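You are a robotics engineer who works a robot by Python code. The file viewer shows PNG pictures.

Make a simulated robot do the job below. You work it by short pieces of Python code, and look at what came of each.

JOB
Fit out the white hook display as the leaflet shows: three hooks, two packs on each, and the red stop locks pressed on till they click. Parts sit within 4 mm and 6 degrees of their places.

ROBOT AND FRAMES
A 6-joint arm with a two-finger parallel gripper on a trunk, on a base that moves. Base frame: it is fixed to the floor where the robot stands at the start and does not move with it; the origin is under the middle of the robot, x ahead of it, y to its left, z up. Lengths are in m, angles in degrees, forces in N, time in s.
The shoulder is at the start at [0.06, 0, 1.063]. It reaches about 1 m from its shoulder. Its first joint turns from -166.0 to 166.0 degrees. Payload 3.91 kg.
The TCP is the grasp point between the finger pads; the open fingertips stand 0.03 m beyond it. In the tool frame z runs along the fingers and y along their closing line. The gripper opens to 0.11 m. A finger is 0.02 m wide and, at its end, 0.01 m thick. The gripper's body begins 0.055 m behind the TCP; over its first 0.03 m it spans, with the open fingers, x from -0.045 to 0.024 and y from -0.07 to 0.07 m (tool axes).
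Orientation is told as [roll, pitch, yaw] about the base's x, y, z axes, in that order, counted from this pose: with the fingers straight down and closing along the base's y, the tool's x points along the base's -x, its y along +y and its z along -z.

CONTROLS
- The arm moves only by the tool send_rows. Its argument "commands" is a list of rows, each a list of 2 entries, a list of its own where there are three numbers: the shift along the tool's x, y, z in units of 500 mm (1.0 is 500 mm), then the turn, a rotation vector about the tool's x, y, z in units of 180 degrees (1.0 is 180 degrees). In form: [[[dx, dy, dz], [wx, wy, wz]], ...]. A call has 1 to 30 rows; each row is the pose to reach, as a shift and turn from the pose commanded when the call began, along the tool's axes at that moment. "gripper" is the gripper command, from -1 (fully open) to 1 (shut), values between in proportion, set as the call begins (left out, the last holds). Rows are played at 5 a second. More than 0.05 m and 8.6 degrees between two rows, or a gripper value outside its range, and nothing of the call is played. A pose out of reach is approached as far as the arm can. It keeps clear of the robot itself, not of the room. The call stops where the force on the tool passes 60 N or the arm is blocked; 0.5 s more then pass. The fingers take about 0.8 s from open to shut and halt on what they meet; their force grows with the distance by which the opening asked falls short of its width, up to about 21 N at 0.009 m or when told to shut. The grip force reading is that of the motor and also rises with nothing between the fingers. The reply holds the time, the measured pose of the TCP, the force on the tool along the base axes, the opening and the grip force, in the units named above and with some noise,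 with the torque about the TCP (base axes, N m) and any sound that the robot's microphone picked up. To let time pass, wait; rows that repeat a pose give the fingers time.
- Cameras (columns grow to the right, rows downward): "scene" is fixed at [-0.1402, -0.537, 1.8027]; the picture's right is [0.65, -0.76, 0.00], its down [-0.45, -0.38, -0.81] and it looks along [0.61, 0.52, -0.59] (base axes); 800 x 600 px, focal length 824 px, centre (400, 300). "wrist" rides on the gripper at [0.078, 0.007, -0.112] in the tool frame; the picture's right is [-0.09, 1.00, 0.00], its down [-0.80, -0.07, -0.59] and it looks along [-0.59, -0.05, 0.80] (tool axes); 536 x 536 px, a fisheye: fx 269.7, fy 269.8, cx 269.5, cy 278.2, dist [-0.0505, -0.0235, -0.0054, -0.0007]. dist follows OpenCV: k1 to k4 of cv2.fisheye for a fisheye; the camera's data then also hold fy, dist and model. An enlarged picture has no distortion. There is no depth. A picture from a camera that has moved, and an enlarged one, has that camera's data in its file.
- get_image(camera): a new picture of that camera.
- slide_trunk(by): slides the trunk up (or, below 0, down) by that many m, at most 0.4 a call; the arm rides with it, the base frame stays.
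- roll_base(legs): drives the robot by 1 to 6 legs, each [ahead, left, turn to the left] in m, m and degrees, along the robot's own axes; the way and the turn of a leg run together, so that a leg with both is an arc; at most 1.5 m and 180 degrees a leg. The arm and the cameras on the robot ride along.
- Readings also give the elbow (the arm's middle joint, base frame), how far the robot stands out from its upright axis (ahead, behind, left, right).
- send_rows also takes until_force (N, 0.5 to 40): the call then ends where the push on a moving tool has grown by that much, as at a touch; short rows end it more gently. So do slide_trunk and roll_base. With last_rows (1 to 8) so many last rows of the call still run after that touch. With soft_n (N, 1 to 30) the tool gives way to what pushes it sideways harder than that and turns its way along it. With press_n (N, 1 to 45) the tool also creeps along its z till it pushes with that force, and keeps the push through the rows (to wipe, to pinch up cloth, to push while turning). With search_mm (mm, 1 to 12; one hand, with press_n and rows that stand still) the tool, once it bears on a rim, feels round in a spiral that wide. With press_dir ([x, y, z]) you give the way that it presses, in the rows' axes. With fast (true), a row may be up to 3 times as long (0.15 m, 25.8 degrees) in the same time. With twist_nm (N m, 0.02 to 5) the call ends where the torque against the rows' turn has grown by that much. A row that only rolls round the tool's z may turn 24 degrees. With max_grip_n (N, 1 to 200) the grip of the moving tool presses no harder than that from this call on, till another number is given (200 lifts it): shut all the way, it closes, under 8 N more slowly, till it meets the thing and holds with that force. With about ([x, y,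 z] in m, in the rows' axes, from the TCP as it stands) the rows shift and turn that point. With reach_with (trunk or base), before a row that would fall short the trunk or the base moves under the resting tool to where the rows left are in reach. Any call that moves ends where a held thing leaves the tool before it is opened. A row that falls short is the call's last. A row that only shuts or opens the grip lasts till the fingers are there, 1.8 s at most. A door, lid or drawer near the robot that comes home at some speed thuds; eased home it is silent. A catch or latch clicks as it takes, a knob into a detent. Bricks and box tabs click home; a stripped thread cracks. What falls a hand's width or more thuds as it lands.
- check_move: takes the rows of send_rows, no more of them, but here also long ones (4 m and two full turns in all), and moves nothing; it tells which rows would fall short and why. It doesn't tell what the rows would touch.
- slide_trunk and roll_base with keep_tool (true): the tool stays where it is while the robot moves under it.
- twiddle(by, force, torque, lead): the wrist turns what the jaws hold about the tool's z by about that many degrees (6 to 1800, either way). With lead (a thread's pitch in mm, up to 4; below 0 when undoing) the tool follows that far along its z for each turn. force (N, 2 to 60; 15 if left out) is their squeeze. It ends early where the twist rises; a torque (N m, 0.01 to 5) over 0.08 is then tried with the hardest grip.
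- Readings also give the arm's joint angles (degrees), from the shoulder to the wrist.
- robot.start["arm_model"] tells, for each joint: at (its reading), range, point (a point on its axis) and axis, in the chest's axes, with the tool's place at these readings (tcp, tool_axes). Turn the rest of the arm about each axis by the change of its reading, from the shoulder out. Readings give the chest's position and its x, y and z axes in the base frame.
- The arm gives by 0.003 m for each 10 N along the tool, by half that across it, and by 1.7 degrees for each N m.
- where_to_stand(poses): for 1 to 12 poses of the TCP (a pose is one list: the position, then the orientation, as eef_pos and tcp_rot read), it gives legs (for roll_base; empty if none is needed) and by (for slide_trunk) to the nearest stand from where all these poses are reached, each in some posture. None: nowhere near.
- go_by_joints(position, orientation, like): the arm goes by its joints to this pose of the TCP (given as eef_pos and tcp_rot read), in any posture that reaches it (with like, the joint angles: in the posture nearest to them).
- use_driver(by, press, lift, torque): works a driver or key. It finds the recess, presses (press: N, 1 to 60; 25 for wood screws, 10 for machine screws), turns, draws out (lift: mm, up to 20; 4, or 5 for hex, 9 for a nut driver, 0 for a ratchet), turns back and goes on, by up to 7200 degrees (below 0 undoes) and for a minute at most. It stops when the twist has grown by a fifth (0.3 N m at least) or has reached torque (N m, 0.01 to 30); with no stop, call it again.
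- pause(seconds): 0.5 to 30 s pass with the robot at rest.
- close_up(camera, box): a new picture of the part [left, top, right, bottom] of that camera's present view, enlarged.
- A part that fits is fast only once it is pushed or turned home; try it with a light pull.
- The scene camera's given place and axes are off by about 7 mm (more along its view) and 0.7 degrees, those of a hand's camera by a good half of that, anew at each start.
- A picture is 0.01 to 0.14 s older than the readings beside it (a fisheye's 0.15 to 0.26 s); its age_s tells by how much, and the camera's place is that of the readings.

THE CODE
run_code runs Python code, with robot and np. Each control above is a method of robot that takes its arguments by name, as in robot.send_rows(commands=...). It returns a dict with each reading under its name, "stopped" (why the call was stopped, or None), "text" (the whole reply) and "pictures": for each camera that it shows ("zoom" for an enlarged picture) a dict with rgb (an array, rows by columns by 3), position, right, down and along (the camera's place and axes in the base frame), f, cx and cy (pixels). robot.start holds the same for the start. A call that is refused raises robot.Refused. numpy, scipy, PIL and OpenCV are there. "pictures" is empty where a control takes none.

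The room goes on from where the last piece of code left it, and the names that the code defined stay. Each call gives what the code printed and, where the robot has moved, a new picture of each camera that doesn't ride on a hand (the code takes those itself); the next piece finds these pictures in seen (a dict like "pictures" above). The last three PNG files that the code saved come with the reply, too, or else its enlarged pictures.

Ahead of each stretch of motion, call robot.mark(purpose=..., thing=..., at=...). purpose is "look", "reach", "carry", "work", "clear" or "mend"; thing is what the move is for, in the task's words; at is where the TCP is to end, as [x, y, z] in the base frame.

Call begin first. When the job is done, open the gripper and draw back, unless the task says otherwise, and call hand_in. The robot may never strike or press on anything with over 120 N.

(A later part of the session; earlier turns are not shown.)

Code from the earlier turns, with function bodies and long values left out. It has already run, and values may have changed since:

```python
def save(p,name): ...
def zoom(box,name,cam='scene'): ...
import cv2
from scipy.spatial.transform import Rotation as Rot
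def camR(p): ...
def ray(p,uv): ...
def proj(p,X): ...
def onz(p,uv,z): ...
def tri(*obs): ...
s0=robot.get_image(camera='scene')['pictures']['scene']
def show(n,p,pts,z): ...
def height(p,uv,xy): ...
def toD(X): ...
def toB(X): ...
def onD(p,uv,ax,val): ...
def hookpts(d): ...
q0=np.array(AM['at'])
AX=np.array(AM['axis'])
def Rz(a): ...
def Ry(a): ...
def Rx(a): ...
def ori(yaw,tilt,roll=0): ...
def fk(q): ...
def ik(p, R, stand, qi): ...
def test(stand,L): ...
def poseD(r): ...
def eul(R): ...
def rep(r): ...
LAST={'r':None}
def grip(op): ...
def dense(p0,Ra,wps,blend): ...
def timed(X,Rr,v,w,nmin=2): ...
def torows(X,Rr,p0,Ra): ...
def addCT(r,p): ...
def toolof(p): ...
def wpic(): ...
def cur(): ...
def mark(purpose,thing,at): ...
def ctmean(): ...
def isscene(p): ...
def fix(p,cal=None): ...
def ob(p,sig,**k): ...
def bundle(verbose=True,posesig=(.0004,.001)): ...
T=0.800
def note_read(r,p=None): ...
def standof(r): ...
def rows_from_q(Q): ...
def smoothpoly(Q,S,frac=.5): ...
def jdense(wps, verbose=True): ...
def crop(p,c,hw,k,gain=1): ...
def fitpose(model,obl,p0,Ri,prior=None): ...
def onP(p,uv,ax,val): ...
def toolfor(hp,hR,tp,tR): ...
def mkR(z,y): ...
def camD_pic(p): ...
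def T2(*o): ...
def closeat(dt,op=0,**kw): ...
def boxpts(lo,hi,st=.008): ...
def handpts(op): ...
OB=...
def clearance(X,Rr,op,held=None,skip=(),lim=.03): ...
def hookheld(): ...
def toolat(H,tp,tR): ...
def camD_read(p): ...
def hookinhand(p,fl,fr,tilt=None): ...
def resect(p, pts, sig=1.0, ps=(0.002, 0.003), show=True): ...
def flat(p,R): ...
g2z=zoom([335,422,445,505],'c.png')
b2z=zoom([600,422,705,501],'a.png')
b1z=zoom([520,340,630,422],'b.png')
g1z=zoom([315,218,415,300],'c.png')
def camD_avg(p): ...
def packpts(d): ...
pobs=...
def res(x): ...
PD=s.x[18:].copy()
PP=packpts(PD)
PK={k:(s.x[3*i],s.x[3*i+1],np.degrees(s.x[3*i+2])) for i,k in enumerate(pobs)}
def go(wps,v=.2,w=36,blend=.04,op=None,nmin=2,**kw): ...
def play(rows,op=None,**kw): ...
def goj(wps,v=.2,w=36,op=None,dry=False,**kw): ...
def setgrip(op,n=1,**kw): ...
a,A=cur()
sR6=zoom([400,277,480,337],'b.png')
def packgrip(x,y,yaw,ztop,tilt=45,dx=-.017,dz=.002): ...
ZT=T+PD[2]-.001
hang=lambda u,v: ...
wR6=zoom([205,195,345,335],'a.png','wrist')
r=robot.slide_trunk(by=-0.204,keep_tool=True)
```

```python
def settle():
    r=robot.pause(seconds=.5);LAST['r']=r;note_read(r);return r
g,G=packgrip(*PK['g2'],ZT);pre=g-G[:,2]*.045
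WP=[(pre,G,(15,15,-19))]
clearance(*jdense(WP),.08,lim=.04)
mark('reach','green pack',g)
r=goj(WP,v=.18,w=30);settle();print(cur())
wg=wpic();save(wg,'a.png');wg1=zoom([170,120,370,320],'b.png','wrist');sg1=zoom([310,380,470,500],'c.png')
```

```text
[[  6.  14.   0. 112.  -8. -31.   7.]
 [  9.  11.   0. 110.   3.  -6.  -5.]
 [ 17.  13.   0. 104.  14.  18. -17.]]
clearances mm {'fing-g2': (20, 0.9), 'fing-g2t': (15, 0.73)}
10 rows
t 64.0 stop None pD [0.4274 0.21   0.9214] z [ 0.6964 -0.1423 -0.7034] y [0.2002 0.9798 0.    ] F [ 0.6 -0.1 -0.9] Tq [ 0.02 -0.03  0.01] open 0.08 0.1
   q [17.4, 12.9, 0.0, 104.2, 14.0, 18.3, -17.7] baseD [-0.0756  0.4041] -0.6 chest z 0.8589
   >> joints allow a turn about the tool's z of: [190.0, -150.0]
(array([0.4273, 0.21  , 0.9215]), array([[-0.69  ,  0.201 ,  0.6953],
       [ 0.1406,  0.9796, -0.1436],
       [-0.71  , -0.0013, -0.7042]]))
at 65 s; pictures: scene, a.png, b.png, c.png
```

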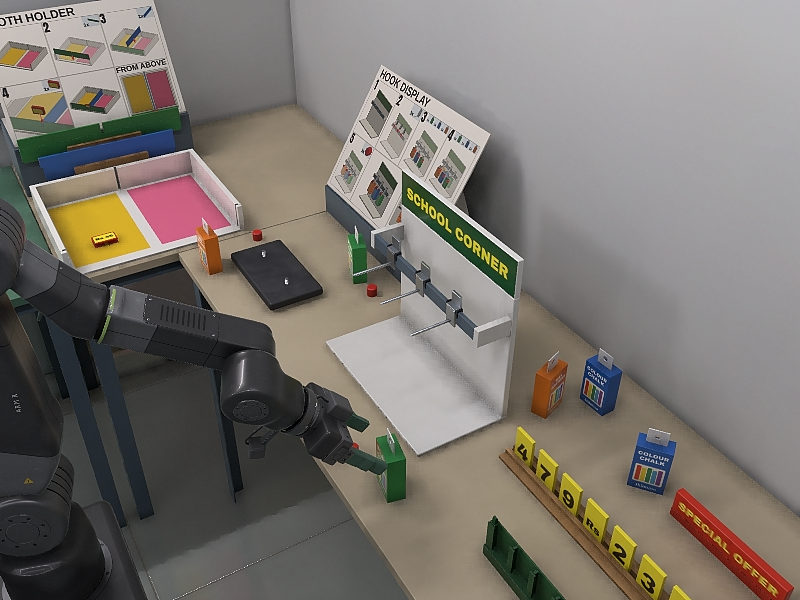

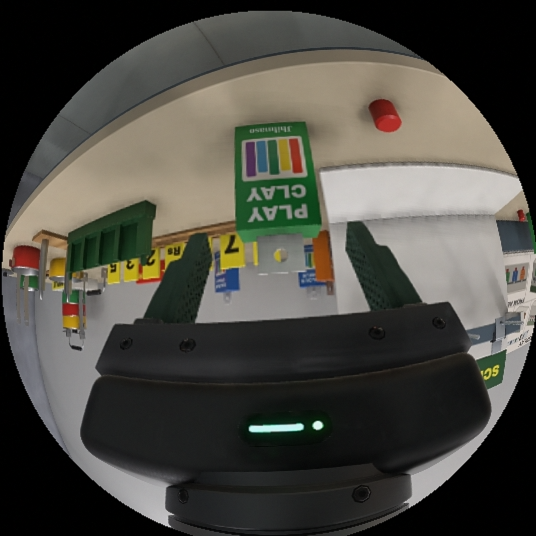

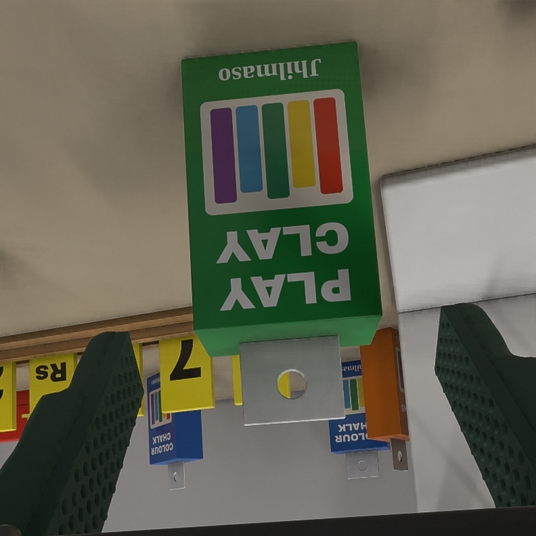

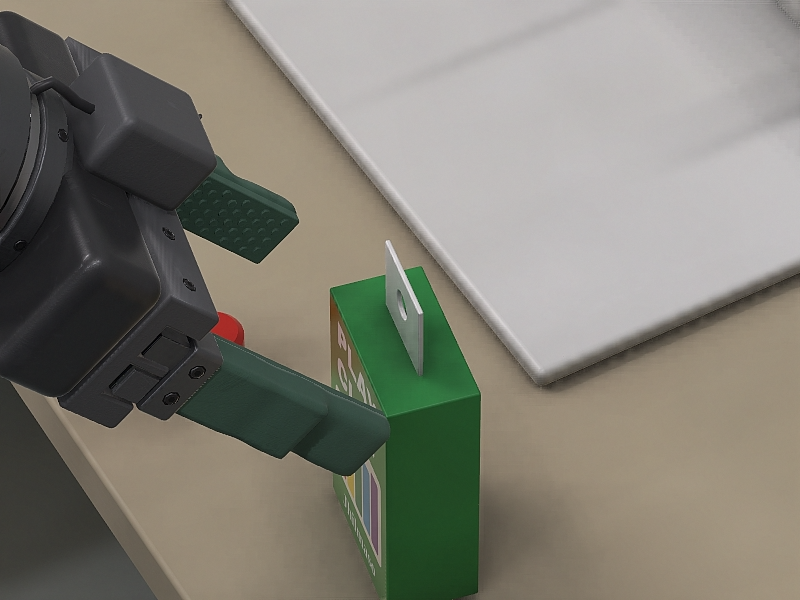

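```python
ob(sR6,1.5,tipR=(101,587),Rfr=(541,506));ob(wR6,1.2,tipR=(286.5,362.5),Rfr=(204,75),r5b=(351,163),r5t=(351.5,229),r6b=(199,172),r6t=(206.5,237))
og=dict(fl=(382,315),fr=(193,330),flb=(357,41),frb=(181,59),tl=(345,420),tr=(244,425),h=(291,383),tlb=(339,336),trb=(239,343))
ob(wg1,1.2,**{'g2'+k:og[k] for k in ('fl','fr','frb','tl','tr','h')});ob(g2z,1.5,**{'g2'+k:pobs['g2'][1][k] for k in ('fl','fr','frb','tl','tr','h')})
ob(wg1,1,b1h=(362,464.5),b2h=(176.5,475.5));ob(b1z,1.5,b1h=(622,138));ob(b2z,1.5,b2h=(445,114))
PT=bundle(False,posesig=(.0006,.0015))
for k in ['tipL','tipM','tipR','Lfr','Mfr','Rfr','g2h','g2frb','g2fr','b1h','b2h']: print(k,PT[k])
def upright(p,R): return [R[2,0]*1e3,R[2,1]*1e3]
pp,pR=fitpose(PP,[(wg1,og),pobs['g2']],(.47,.2,.89),np.eye(3),upright)
pp2,pR2=fitpose(PP,[(wg1,og)],(.47,.2,.89),np.eye(3),upright)
```

```text
cost 46.84010058900602 n 421 267
s [-0.0004 -0.0076 -0.0017 -0.0049  0.001  -0.005 ] 
w [-0.0045  0.0002  0.0046 -0.0068  0.0002 -0.0016] sd [0.0003 0.0005 0.0005 0.0028 0.002  0.0015] fing [0.0098 0.0009 0.0295]
[[ 0.0001  0.0001 -0.0001 -0.0003  0.0004  0.    ]
 [ 0.0006  0.0005  0.     -0.0012  0.0014 -0.0003]
 [-0.     -0.0001 -0.      0.0003 -0.0001 -0.    ]
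 [ 0.0004  0.0002 -0.0002 -0.0004  0.0005  0.    ]
 [-0.0004  0.0001 -0.      0.0005 -0.0003  0.    ]
 [ 0.0001  0.0005 -0.     -0.0008  0.0002  0.0001]
 [-0.0005 -0.0001 -0.      0.0002 -0.0005 -0.0003]
 [ 0.0003 -0.0006 -0.0001  0.0006  0.0003  0.0001]
 [ 0.0008  0.0013  0.0002 -0.001   0.0006  0.0005]
 [ 0.0002 -0.0006 -0.0001  0.0006  0.0001 -0.0001]
 [-0.0001 -0.0002 -0.0012  0.001  -0.0009 -0.0006]
 [-0.0005 -0.0004  0.0003  0.0002 -0.0006 -0.0003]
 [-0.0001  0.0006  0.0003 -0.0006 -0.0003  0.0003]
 [-0.0004  0.      0.0002 -0.0004 -0.0002 -0.    ]]
[('H1fr', 's', [1.6, 2.9]), ('H2fr', 's', [-1.7, -3.7])]
tipL [0.5711 0.4977 0.9944]
tipM [0.571  0.4027 0.9939]
tipR [0.571  0.308  0.9929]
Lfr [0.646  0.4862 0.9868]
Mfr [0.6462 0.3908 0.9872]
Rfr [0.6463 0.296  0.9874]
g2h [0.4735 0.2018 0.9038]
g2frb [0.4543 0.1771 0.7992]
g2fr [0.4541 0.1772 0.8887]
b1h [0.8835 0.1844 0.9021]
b2h [0.8294 0.0061 0.9018]
fit rms 0.84 max 2.5 pos [0.4742 0.2014 0.8888] rot [ -0.04  -0.01 -11.7 ]
fit rms 0.86 max 2.0 pos [0.4741 0.2014 0.8888] rot [  0.    -0.01 -11.51]
at 65 s; pictures: none, as the robot has not moved
```

```python
def yawof(R): return np.degrees(np.arctan2(R[1,0],R[0,0]))
g,G=packgrip(pp[0],pp[1],yawof(pR),pp[2])
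r=go([(g,G)],v=.1)
r=setgrip(0,max_grip_n=15);settle();print(cur())
wg2=zoom([160,125,380,345],'a.png','wrist');sg2=zoom([325,410,455,508],'b.png')
```

```text
4 rows
t 65.7 stop None pD [0.4562 0.2041 0.891 ] z [ 0.6915 -0.1415 -0.7083] y [0.2029 0.9792 0.0025] F [ 0.6  0.8 -0.1] Tq [-0.    0.04  0.01] open 0.08 0.0
   q [17.1, 19.4, 0.0, 101.6, 16.5, 15.0, -20.0] baseD [-0.0756  0.4041] -0.6 chest z 0.8589
   >> joints allow a turn about the tool's z of: [190.0, -150.0]
1 rows
t 67.3 stop None pD [0.4563 0.2041 0.8909] z [ 0.6924 -0.1374 -0.7083] y [0.1983 0.9801 0.0037] F [ 0.2 -0.  -0.3] Tq [ 0.02  0.02 -0.01] open 0.0551 13.8
   q [17.1, 19.4, 0.0, 101.6, 16.7, 14.7, -20.3] baseD [-0.0756  0.4041] -0.6 chest z 0.8589
   >> mean force: [0.01, 0.09, -0.15]
   >> joints allow a turn about the tool's z of: [190.0, -150.0]
(array([0.4567, 0.2037, 0.8908]), array([[-0.6936,  0.2011,  0.6917],
       [ 0.144 ,  0.9796, -0.1404],
       [-0.7058,  0.0022, -0.7084]]))
at 68 s; pictures: scene, a.png, b.png
```

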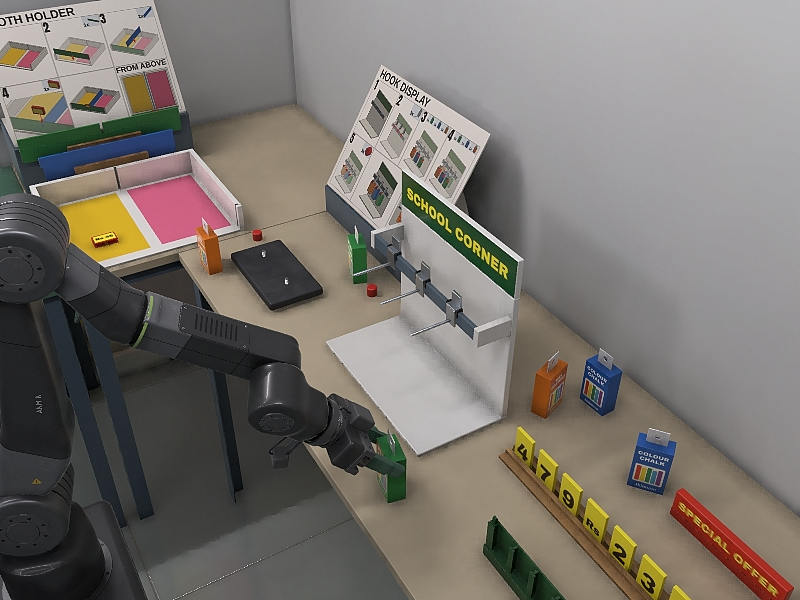

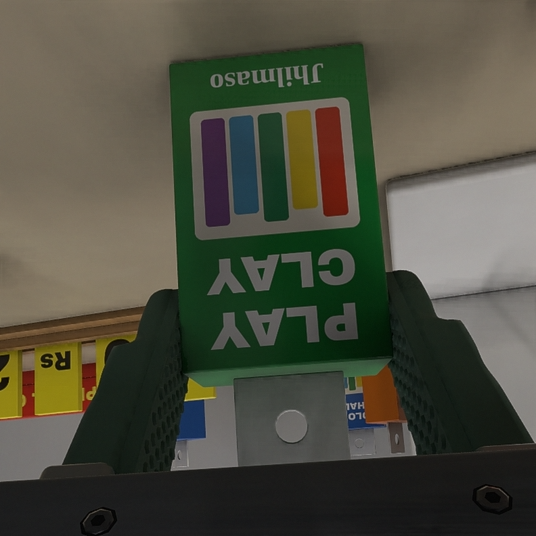

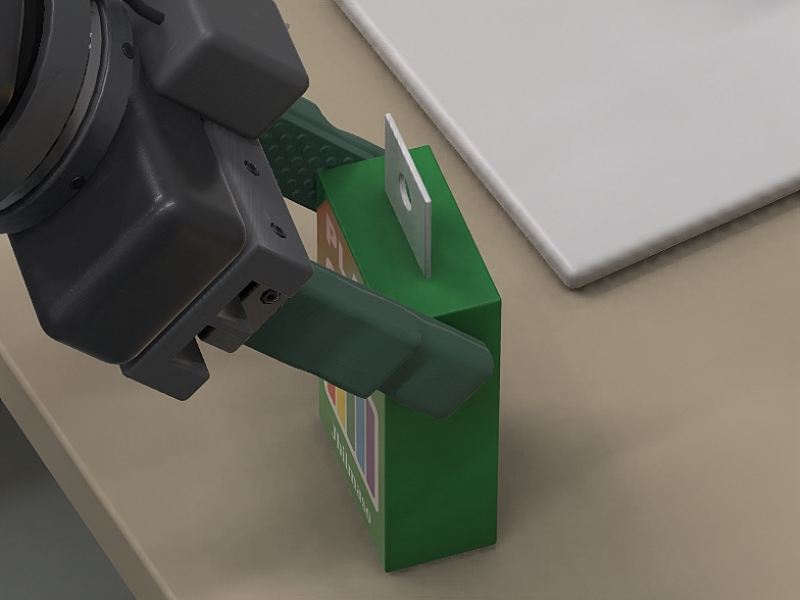

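```python
def inhand(p,o,extra=[],prior=None):
    a,A=toolof(p);Ri=A@ori(0,45).T
    pp,pR=fitpose(PP,[(p,o)]+extra,a,Ri,prior);H=(A.T@(pp-a),A.T@pR);print('hole in tool',H[0]+H[1]@PP['hc']);return H
HT=inhand(wg2,dict(fl=(393,358),fr=(184,373),flb=(362,42),frb=(169,62),h=(291,426),tlb=(343,371),trb=(233,379)),prior=upright)
def packheld(): return np.vstack([boxpts((-PD[0]/2,-PD[1]/2,-PD[2]),(PD[0]/2,PD[1]/2,0),.006),boxpts((-.001,-.016,0),(.001,.016,.027),.004)])@HT[1].T+HT[0]
def prethread(tip,gap=.009): return toolat(HT,np.array(tip)-[gap,0,PD[5]],np.eye(3))
OB.pop('g2');OB.pop('g2t')
a,A=cur();tg=prethread(PT['tipR']);print(tg)
WP=[(a+[0,0,.06],A),(tg[0]+[-.04,0,0],tg[1]),tg]
clearance(*dense(a,A,WP,.04),.055,packheld())
mark('carry','green pack',tg[0]+[.068,0,0])
r=go(WP,v=.15);settle();print(cur())
HB=[235,262,325,352]
wt=zoom(HB,'a.png','wrist');st_=zoom([375,295,475,370],'b.png')
```

```text
fit rms 1.45 max 3.4 pos [0.4733 0.2002 0.8896] rot [-0.14 -0.05 -0.19]
hole in tool [-0.022  -0.      0.0021]
(array([0.545 , 0.308 , 0.9789]), array([[-0.708 , -0.0034,  0.7062],
       [-0.0009,  1.    ,  0.0039],
       [-0.7062,  0.0022, -0.708 ]]))
clearances mm {'fing-prongR': (28, 1.0), 'held-table': (0, 0.0), 'held-prongR': (6, 1.0)}
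9 rows
t 70.2 stop None pD [0.5457 0.3091 0.9791] z [ 0.7071 -0.0019 -0.7071] y [0.0026 1.     0.    ] F [-0.7  0.3 -0.7] Tq [0.02 0.03 0.  ] open 0.055 14.2
   q [3.6, 19.3, 0.0, 87.4, 5.7, 28.5, -7.7] baseD [-0.0756  0.4041] -0.6 chest z 0.8589
   >> joints allow a turn about the tool's z of: [180.0, -160.0]
(array([0.5448, 0.3085, 0.9783]), array([[-0.7077,  0.0038,  0.7065],
       [ 0.0025,  1.    , -0.0029],
       [-0.7065, -0.0003, -0.7077]]))
at 71 s; pictures: scene, a.png, b.png
```

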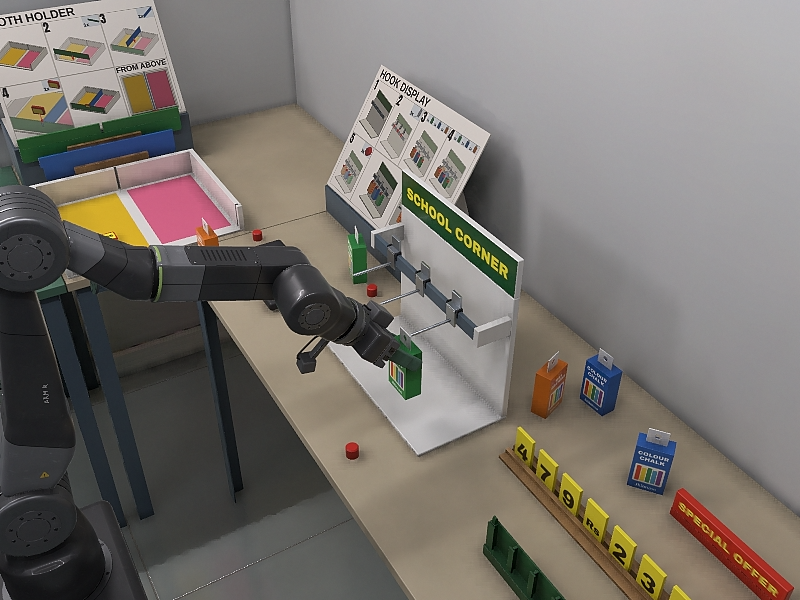

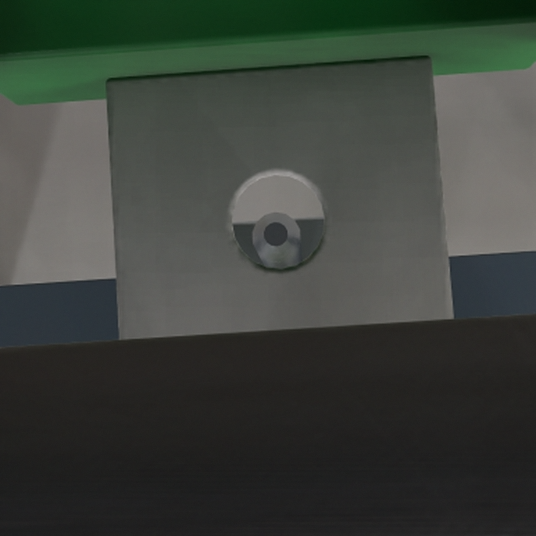

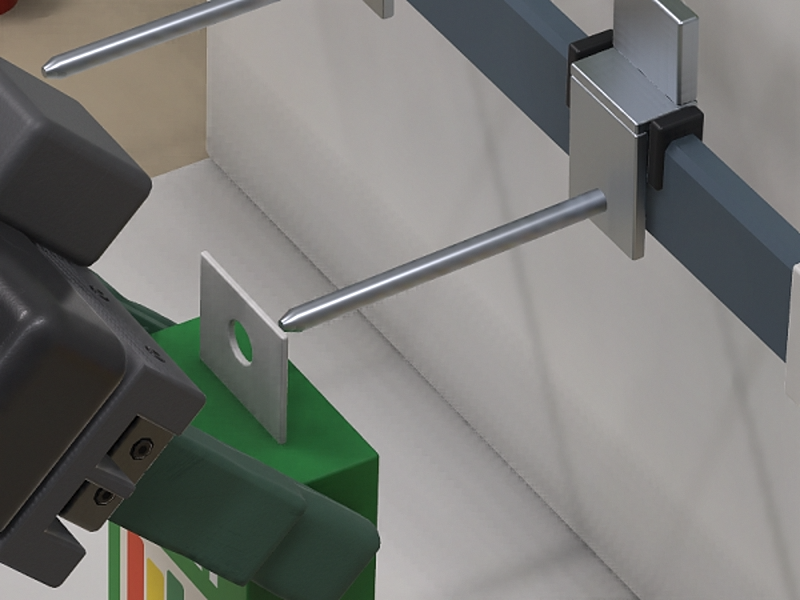

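```python
ROOT={k:PT[k+'fr']+[-.0003,.0119,.0076] for k in 'LMR'};print(ROOT)
def thread(k,wp,hw,tw,sp,hs,ts,depth,force=4):
    h,e1=T2((wp,hw),(sp,hs));t,e2=T2((wp,tw),(sp,ts));h=h+[.0007,0,0];print('hole',h,e1,'tip',t,e2,'d',t-h)
    ax=ROOT[k]-PT['tip'+k];ax/=ax[0];a,A=cur();d=t-h
    assert abs(d[1])<.006 and abs(d[2])<.006 and d[0]>.004
    p1=a+d-ax*.004;L=.075-depth;p2=a+d+ax*(L-.004);p3=a+d+ax*L+[0,0,-.0017]
    return go([(p1,A),(p2,A),(p3,A)],v=.025,blend=.002,until_force=force)
r=thread('R',wt,(278,219),(275.5,234),st_,(239,343),(281,324),.0162);settle();print(cur())
wt2=zoom(HB,'a.png','wrist');st2=zoom([400,280,500,355],'b.png')
```

```text
{'L': array([0.6457, 0.4981, 0.9944]), 'M': array([0.6459, 0.4027, 0.9948]), 'R': array([0.646 , 0.3079, 0.995 ])}
hole [0.5624 0.3084 0.992 ] [0.07, 0.07] tip [0.5711 0.308  0.993 ] [0.21, 0.21] d [ 0.0087 -0.0004  0.001 ]
16 rows
t 74.8 stop None pD [0.6126 0.3096 0.9814] z [ 0.7071 -0.0019 -0.7071] y [0.0026 1.     0.    ] F [-0.3 -0.2 -0.9] Tq [-0.04  0.02  0.  ] open 0.055 13.8
   q [3.1, 27.3, 0.0, 76.2, 4.5, 31.6, -6.1] baseD [-0.0756  0.4041] -0.6 chest z 0.8584
   >> joints allow a turn about the tool's z of: [180.0, -160.0]
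(array([0.6122, 0.3084, 0.9802]), array([[-0.7093,  0.0042,  0.7049],
       [ 0.0023,  1.    , -0.0036],
       [-0.7049, -0.0009, -0.7093]]))
at 75 s; pictures: scene, a.png, b.png
```

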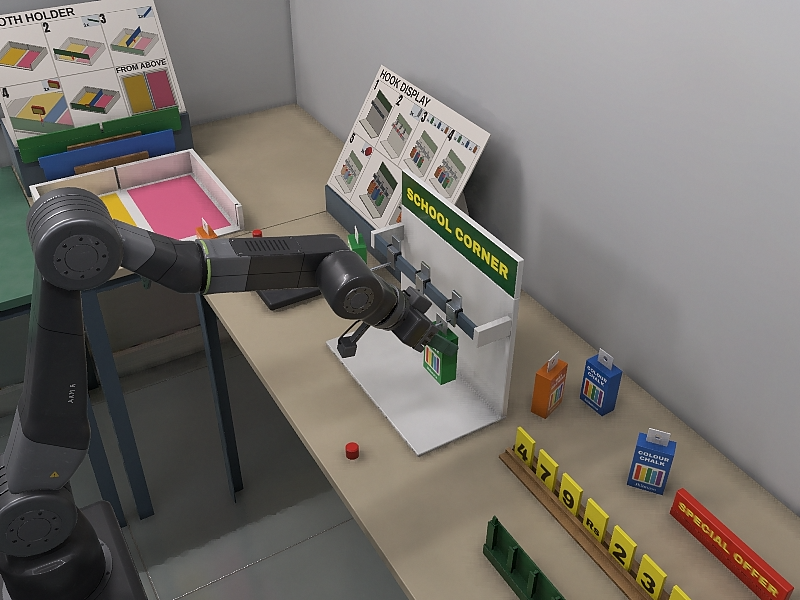

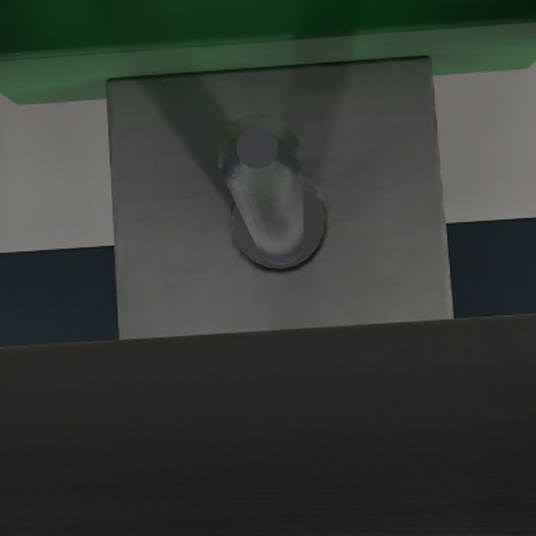

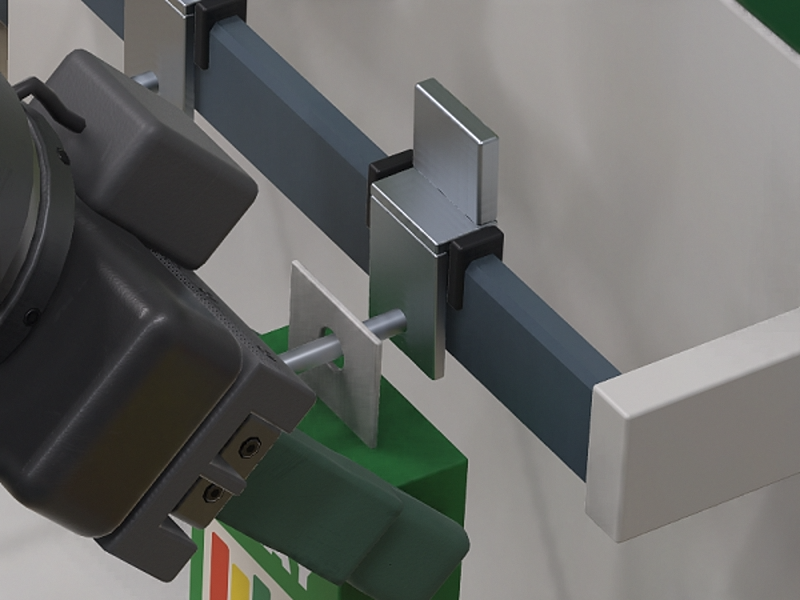

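```python
print(T2((wt2,(278,219)),(st2,(332,348))),T2((wt2,(106,80)),(st2,(372,449))))
mark('clear','green pack',cur()[0])
r=setgrip(.076);settle()
wt3=zoom([160,125,380,345],'a.png','wrist');st3=zoom([385,280,525,390],'b.png')
```

```text
(array([0.6299, 0.3083, 0.9938]), [0.05, 0.05]) (array([0.6297, 0.2924, 0.9791]), [0.06, 0.06])
1 rows
t 76.3 stop None pD [0.6118 0.3084 0.9792] z [ 0.7059 -0.0001 -0.7083] y [0.0014 1.     0.0012] F [ 0.6 -0.5 -0.5] Tq [0.01 0.03 0.01] open 0.0761 0.0
   q [3.1, 27.4, 0.0, 76.2, 4.5, 31.6, -6.1] baseD [-0.0756  0.4041] -0.6 chest z 0.8584
   >> mean force: [0.16, -0.02, -0.37]
   >> joints allow a turn about the tool's z of: [180.0, -160.0]
at 77 s; pictures: scene, a.png, b.png
```

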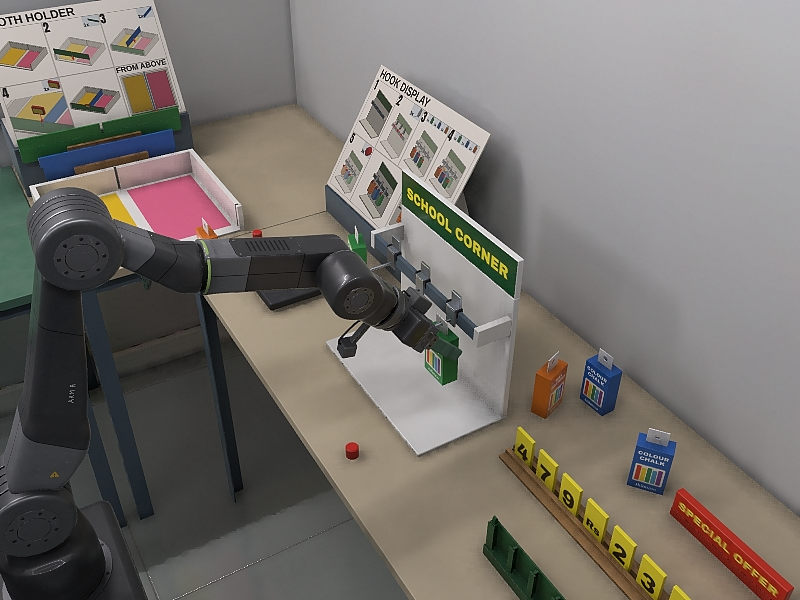

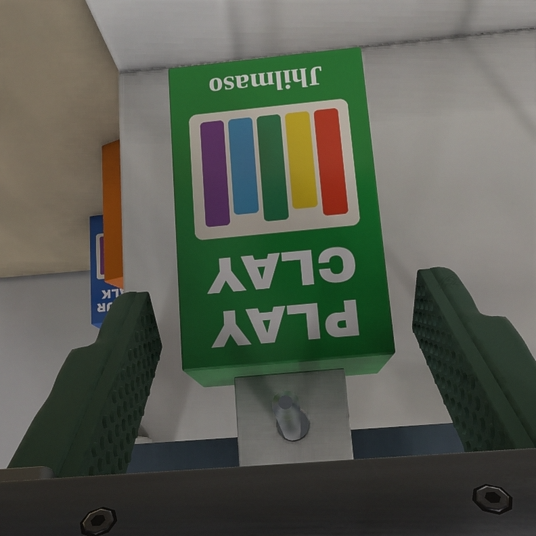

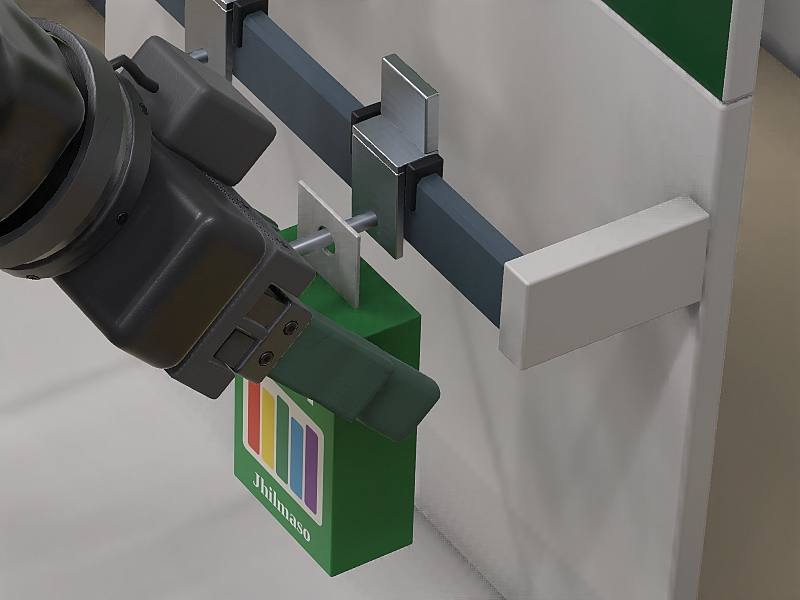

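```python
print(onP(s0,(243,229),2,T),onP(s0,(70,277),2,T))
OB['tray']=((.37,1.2,.83),(.22,.17,.03),0);OB['pR1']=((.63,.308,.94),(.015,.028,.066),0)
pp,pR=fitpose(PP,[pobs['o1']],(.45,.93,.89),np.eye(3),lambda p,R:[(p[2]-.8888)*3e3,R[2,0]*1e4,R[2,1]*1e4])
g,G=packgrip(pp[0],pp[1],yawof(pR),pp[2]);pre=g-G[:,2]*.045
a,A=cur()
WP=[((.50,.308,1.005),A,.04),(pre-G[:,2]*.045+[0,-.02,0],G,.06),(pre,G)]
clearance(*dense(a,A,WP,.04),.08)
mark('reach','orange pack',g)
r=go(WP,v=.21,op=.08);settle();print(cur())
PB=[170,120,370,320]
wo1=zoom(PB,'a.png','wrist');so1=zoom([140,190,280,295],'b.png')
```

```text
[0.5633 1.0434 0.8   ] [0.1717 1.0455 0.8   ]
fit rms 0.9 max 2.0 pos [0.4464 0.9302 0.8887] rot [ 0.    0.   -0.82]
clearances mm {'fing-rail': (19, 0.0), 'fing-brR': (21, 0.0), 'fing-o1': (21, 1.0), 'fing-pR1': (12, 0.0), 'body-prongM': (25, 0.0), 'body-prongR': (12, 0.0)}
21 rows
t 82.2 stop None pD [0.3954 0.9305 0.9233] z [ 0.7071 -0.0085 -0.7071] y [ 0.0108  0.9999 -0.0012] F [ 1.2  0.3 -0.4] Tq [-0.01  0.02 -0.01] open 0.0799 0.1
   q [-67.4, 43.2, 0.0, 69.5, -50.2, 58.5, 91.8] baseD [-0.0756  0.4041] -0.6 chest z 0.8595
   >> joints allow a turn about the tool's z of: [80.0, -260.0]
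(array([0.3953, 0.93  , 0.9221]), array([[-0.7071,  0.0117,  0.707 ],
       [ 0.0073,  0.9999, -0.0093],
       [-0.707 , -0.0014, -0.7072]]))
at 83 s; pictures: scene, a.png, b.png
```

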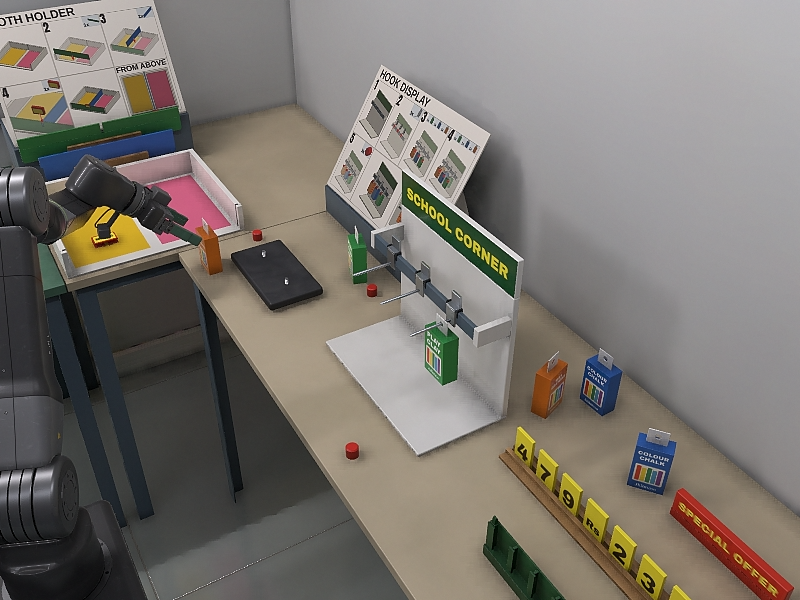

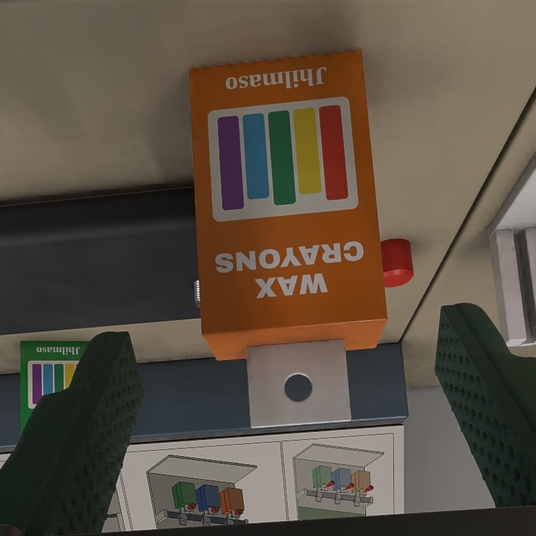

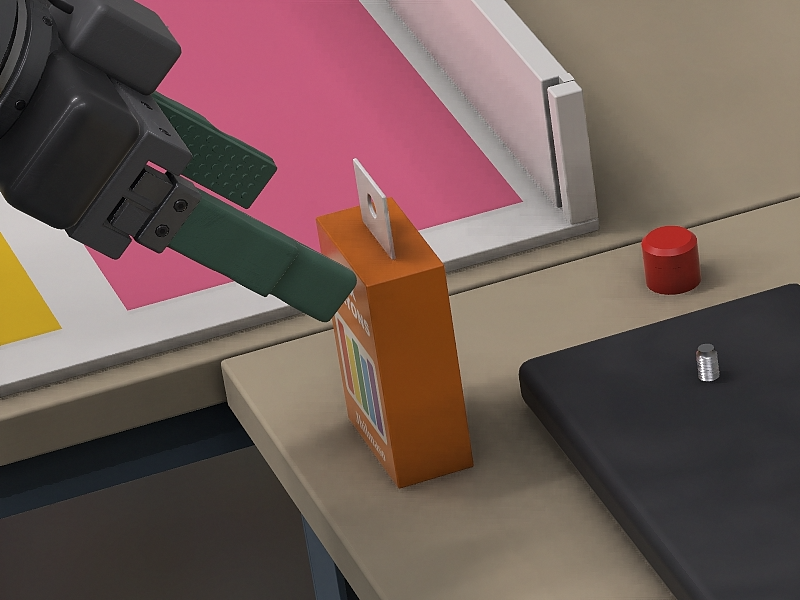

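```python
oo=dict(fl=(388,319),fr=(201,334),flb=(362,50),frb=(189,68),tl=(351,423),tr=(251,428),h=(298.5,387),tlb=(345,339),trb=(246,346))
ob(wo1,1.2,**{'o1'+k:oo[k] for k in ('fl','fr','frb','tl','tr','h')});ob(so1,1.5,o1fl=(316,219),o1fr=(367,287),o1frb=(399,488),o1tl=(355,158),o1tr=(386,197),o1h=(371,207))
def takepack(p,o,tilt=45,**kw):
    a,A=cur();pp,pR=fitpose(PP,[(p,o)],a+A[:,2]*.05,A@ori(0,tilt).T,upright)
    g,G=packgrip(pp[0],pp[1],yawof(pR),pp[2],tilt,**kw);print(g-a)
    go([(g,G)],v=.1);setgrip(0,max_grip_n=15);settle()
takepack(wo1,oo)
GB=[160,125,380,345]
wo2=zoom(GB,'a.png','wrist')
```

```text
fit rms 0.73 max 1.5 pos [0.4456 0.9324 0.8898] rot [ 0.07 -0.02  0.34]
[ 0.0333  0.0025 -0.0303]
4 rows
t 84.0 stop None pD [0.4286 0.9334 0.8918] z [ 0.7071 -0.0063 -0.7071] y [0.0101 0.9999 0.0012] F [-0.2  0.2 -0.4] Tq [-0.03 -0.02 -0.03] open 0.0799 0.0
   q [-64.5, 47.2, 0.0, 67.5, -51.3, 55.2, 91.7] baseD [-0.0756  0.4041] -0.6 chest z 0.8595
   >> joints allow a turn about the tool's z of: [80.0, -260.0]
1 rows
t 85.5 stop None pD [0.4284 0.9333 0.892 ] z [ 0.7083 -0.0029 -0.7059] y [ 0.0016  1.     -0.0025] F [-0.2  0.3  2.5] Tq [ 0.08 -0.06  0.03] open 0.0548 13.9
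   q [-64.4, 47.1, 0.0, 67.7, -51.3, 54.9, 91.2] baseD [-0.0756  0.4041] -0.6 chest z 0.8596
   >> mean force: [0.1, -0.17, 0.46]
   >> joints allow a turn about the tool's z of: [80.0, -260.0]
at 86 s; pictures: scene, a.png
```

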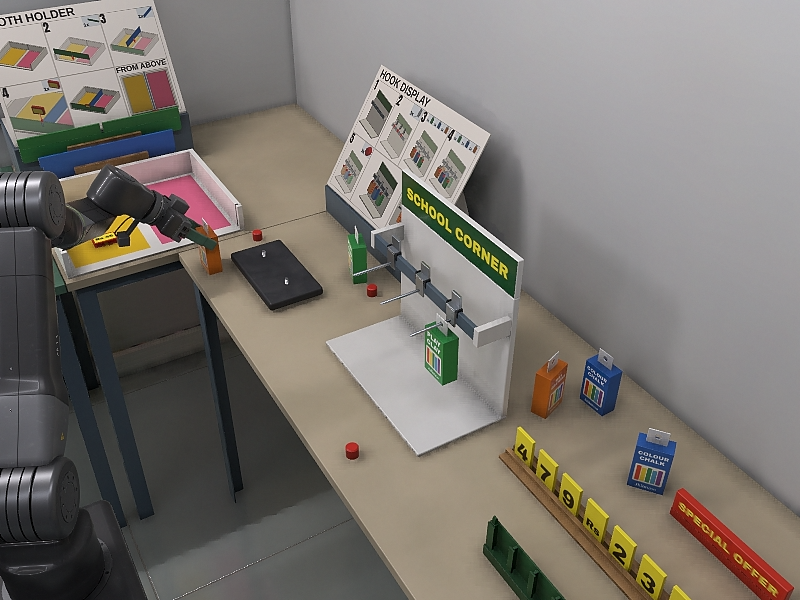

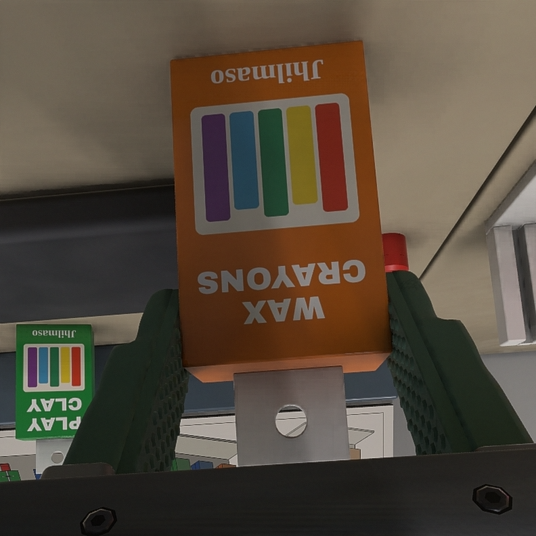

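```python
HT=inhand(wo2,dict(fl=(392,351),fr=(184,367),flb=(362,40),frb=(170,59),h=(290.5,420.5),tlb=(342,366),trb=(233,373)),prior=upright)
ob(wo2,1.2,g1fr=(16,439),g1frb=(16,324));ob(g1z,1.5,g1fr=(307,225),g1frb=(316,485))
OB.pop('o1');OB.pop('o1t');OB['plate']=((.545,.83,.812),(.06,.11,.016),0)
a,A=cur();tg=prethread(PT['tipL'])
WP=[(a+[0,0,.075],A),(tg[0]+[-.05,0,0],tg[1],.05),tg]
clearance(*dense(a,A,WP,.04),.055,packheld())
mark('carry','orange pack',tg[0]+[.068,0,0])
r=go(WP,v=.19);settle();print(cur())
wt=zoom(HB,'a.png','wrist');st_=zoom([315,235,415,310],'b.png')
```

```text
fit rms 1.21 max 3.0 pos [0.4471 0.9328 0.8885] rot [0.17 0.06 0.07]
hole in tool [-0.0216 -0.0002  0.0042]
clearances mm {'fing-prongL': (27, 1.0), 'held-table': (0, 0.0), 'held-prongL': (6, 1.0), 'held-plate': (23, 0.0)}
17 rows
t 90.0 stop None pD [0.5421 0.4966 0.9812] z [ 0.7071 -0.0071 -0.7071] y [ 0.0063  1.     -0.0037] F [-0.2 -0.1 -0.2] Tq [-0.01 -0.03  0.02] open 0.0548 13.6
   q [-20.6, 19.6, 0.0, 93.4, -32.8, 27.8, 44.5] baseD [-0.0756  0.4041] -0.6 chest z 0.8595
   >> joints allow a turn about the tool's z of: [130.0, -210.0]
(array([0.5418, 0.4967, 0.9802]), array([[-0.7074,  0.0086,  0.7067],
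       [ 0.0028,  1.    , -0.0093],
       [-0.7068, -0.0046, -0.7074]]))
at 90 s; pictures: scene, a.png, b.png
```

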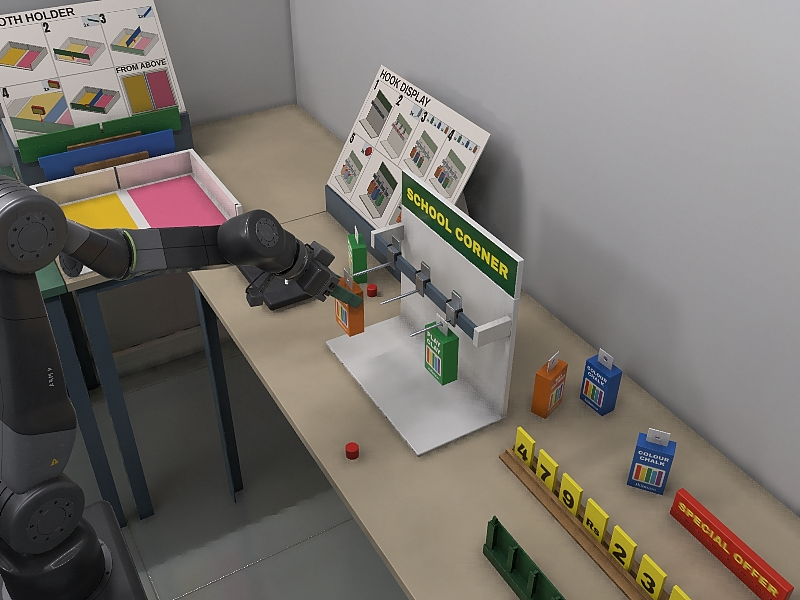

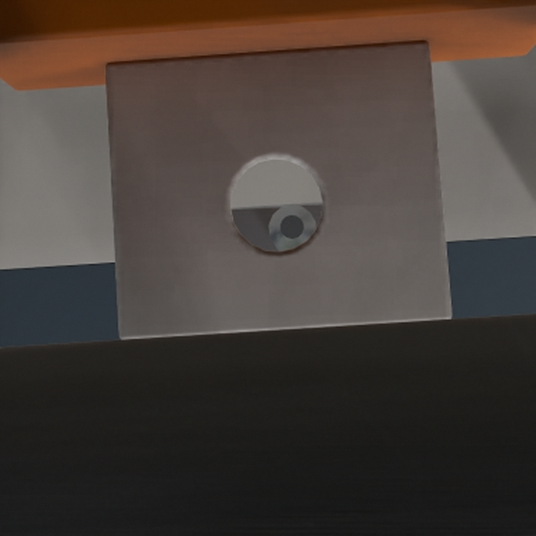

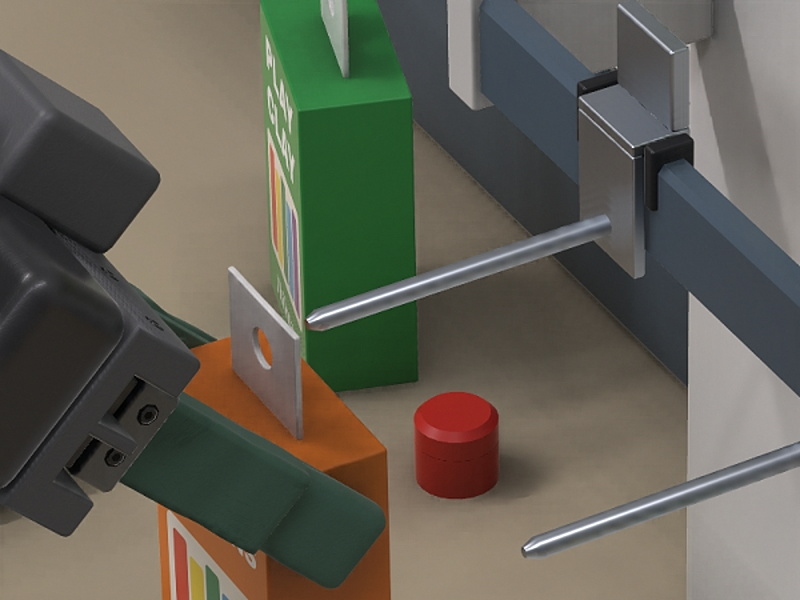

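```python
l2z=st_
r=thread('L',wt,(276,203),(291.5,227),st_,(261.5,348),(309,323),.0162);settle();print(cur())
wt2=zoom(HB,'a.png','wrist');st2=zoom([340,220,440,295],'b.png')
```

```text
hole [0.5597 0.4966 0.9925] [0.14, 0.14] tip [0.5712 0.4978 0.9942] [0.07, 0.07] d [0.0115 0.0012 0.0017]
17 rows
t 94.5 stop None pD [0.6131 0.4979 0.9816] z [ 0.7058 -0.0066 -0.7083] y [ 0.0068  1.     -0.0025] F [-0.   0.7 -1. ] Tq [0. 0. 0.] open 0.0548 14.5
   q [-18.4, 28.0, 0.0, 80.7, -26.4, 30.5, 36.4] baseD [-0.0756  0.4041] -0.6 chest z 0.8595
   >> joints allow a turn about the tool's z of: [130.0, -210.0]
(array([0.6128, 0.4981, 0.9815]), array([[-0.7084,  0.0082,  0.7058],
       [ 0.0035,  1.    , -0.0081],
       [-0.7058, -0.0032, -0.7084]]))
at 95 s; pictures: scene, a.png, b.png
```

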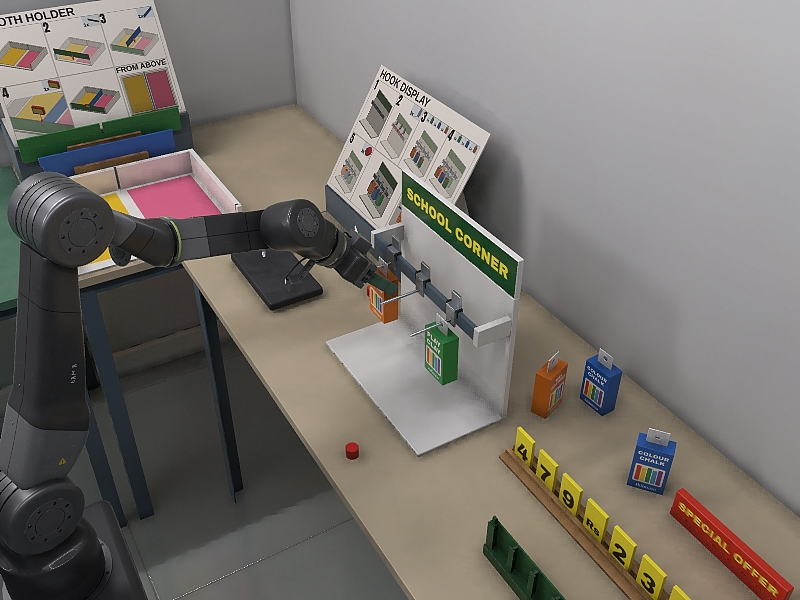

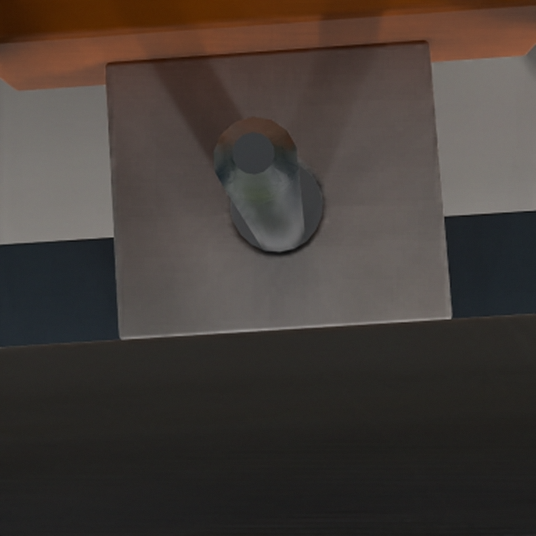

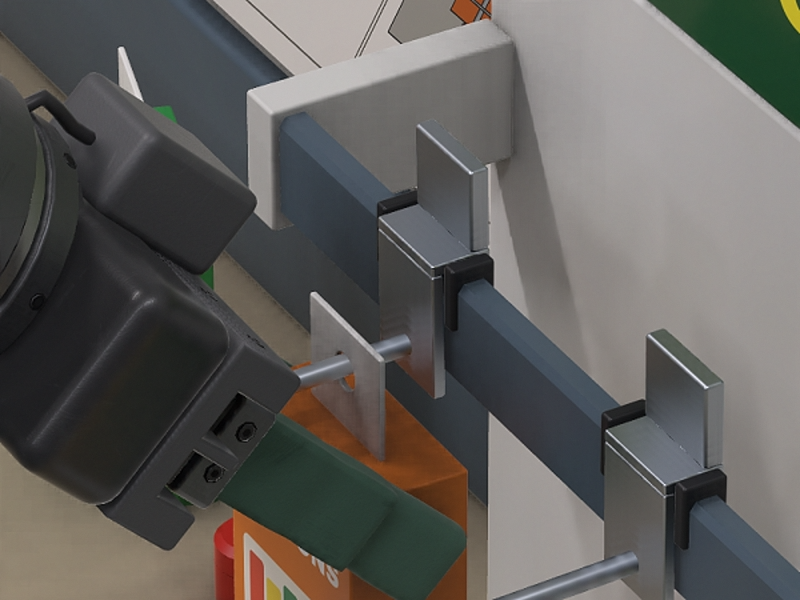

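```python
print(T2((wt2,(276,203)),(st2,(343,372))))
mark('clear','orange pack',cur()[0])
r=setgrip(.076);r=settle()
st3=zoom([325,220,465,330],'b.png')
def armpts(q,st):
    a,b,pts=fk(q);Rc=Rz(st[2]);pc=np.array([st[0],st[1],st[3]])
    # axes
    R=np.eye(3);axs=[]
    for i in range(7):
        axs.append(R@AX[i])
        if i!=2: R=R@Rot.from_rotvec(AX[i]/np.linalg.norm(AX[i])*np.radians(q[i]-q0[i])).as_matrix()
    fe=pts[4]+axs[4]*((pts[5]-pts[4])@axs[4])
    W=lambda x:Rc@x+pc
    return dict(sh=W(pts[1]),el=W(pts[3]),f0=W(pts[4]),fe=W(fe),wc=W(pts[5]),fl=W(pts[6]),tcp=W(a),a6=Rc@axs[5])
az=zoom([0,140,440,470],None);im=az['rgb'].copy();F=fix(az);ap=armpts(np.array(r['joint angles']),standof(r));print(ap)
for k in ('el','f0','fe','wc','fl','tcp'):
    uv=proj(F,ap[k])[0];dist=(ap[k]-F['position'])@F['along']
    cv2.circle(im,tuple(int(x) for x in uv),3,(255,0,0),-1);cv2.circle(im,tuple(int(x) for x in uv),int(F['f']*.045/dist),(255,255,0),1)
save(im,'a.png')
```

```text
(array([0.6292, 0.4977, 0.9934]), [0.29, 0.29])
1 rows
t 95.8 stop None pD [0.6127 0.4979 0.9818] z [ 0.7108 -0.0011 -0.7034] y [0.0064 1.     0.0049] F [-0.1 -1.  -0.7] Tq [ 0.   -0.03  0.  ] open 0.076 0.1
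   q [-18.3, 27.9, 0.0, 80.9, -26.2, 30.1, 36.4] baseD [-0.0756  0.4041] -0.6 chest z 0.8595
   >> mean force: [0.22, 0.25, -0.13]
   >> joints allow a turn about the tool's z of: [130.0, -210.0]
{'sh': array([-0.0194,  0.4012,  0.8597]), 'el': array([0.1295, 0.4489, 1.2633]), 'f0': array([0.2181, 0.4777, 1.179 ]), 'fe': array([0.4385, 0.5494, 1.1004]), 'wc': array([0.4653, 0.4967, 1.1275]), 'fl': array([0.515 , 0.4966, 1.0782]), 'tcp': array([0.6109, 0.4966, 0.9832]), 'a6': array([-0.4121,  0.8104, -0.4166])}
at 96 s; pictures: scene, b.png, a.png
```

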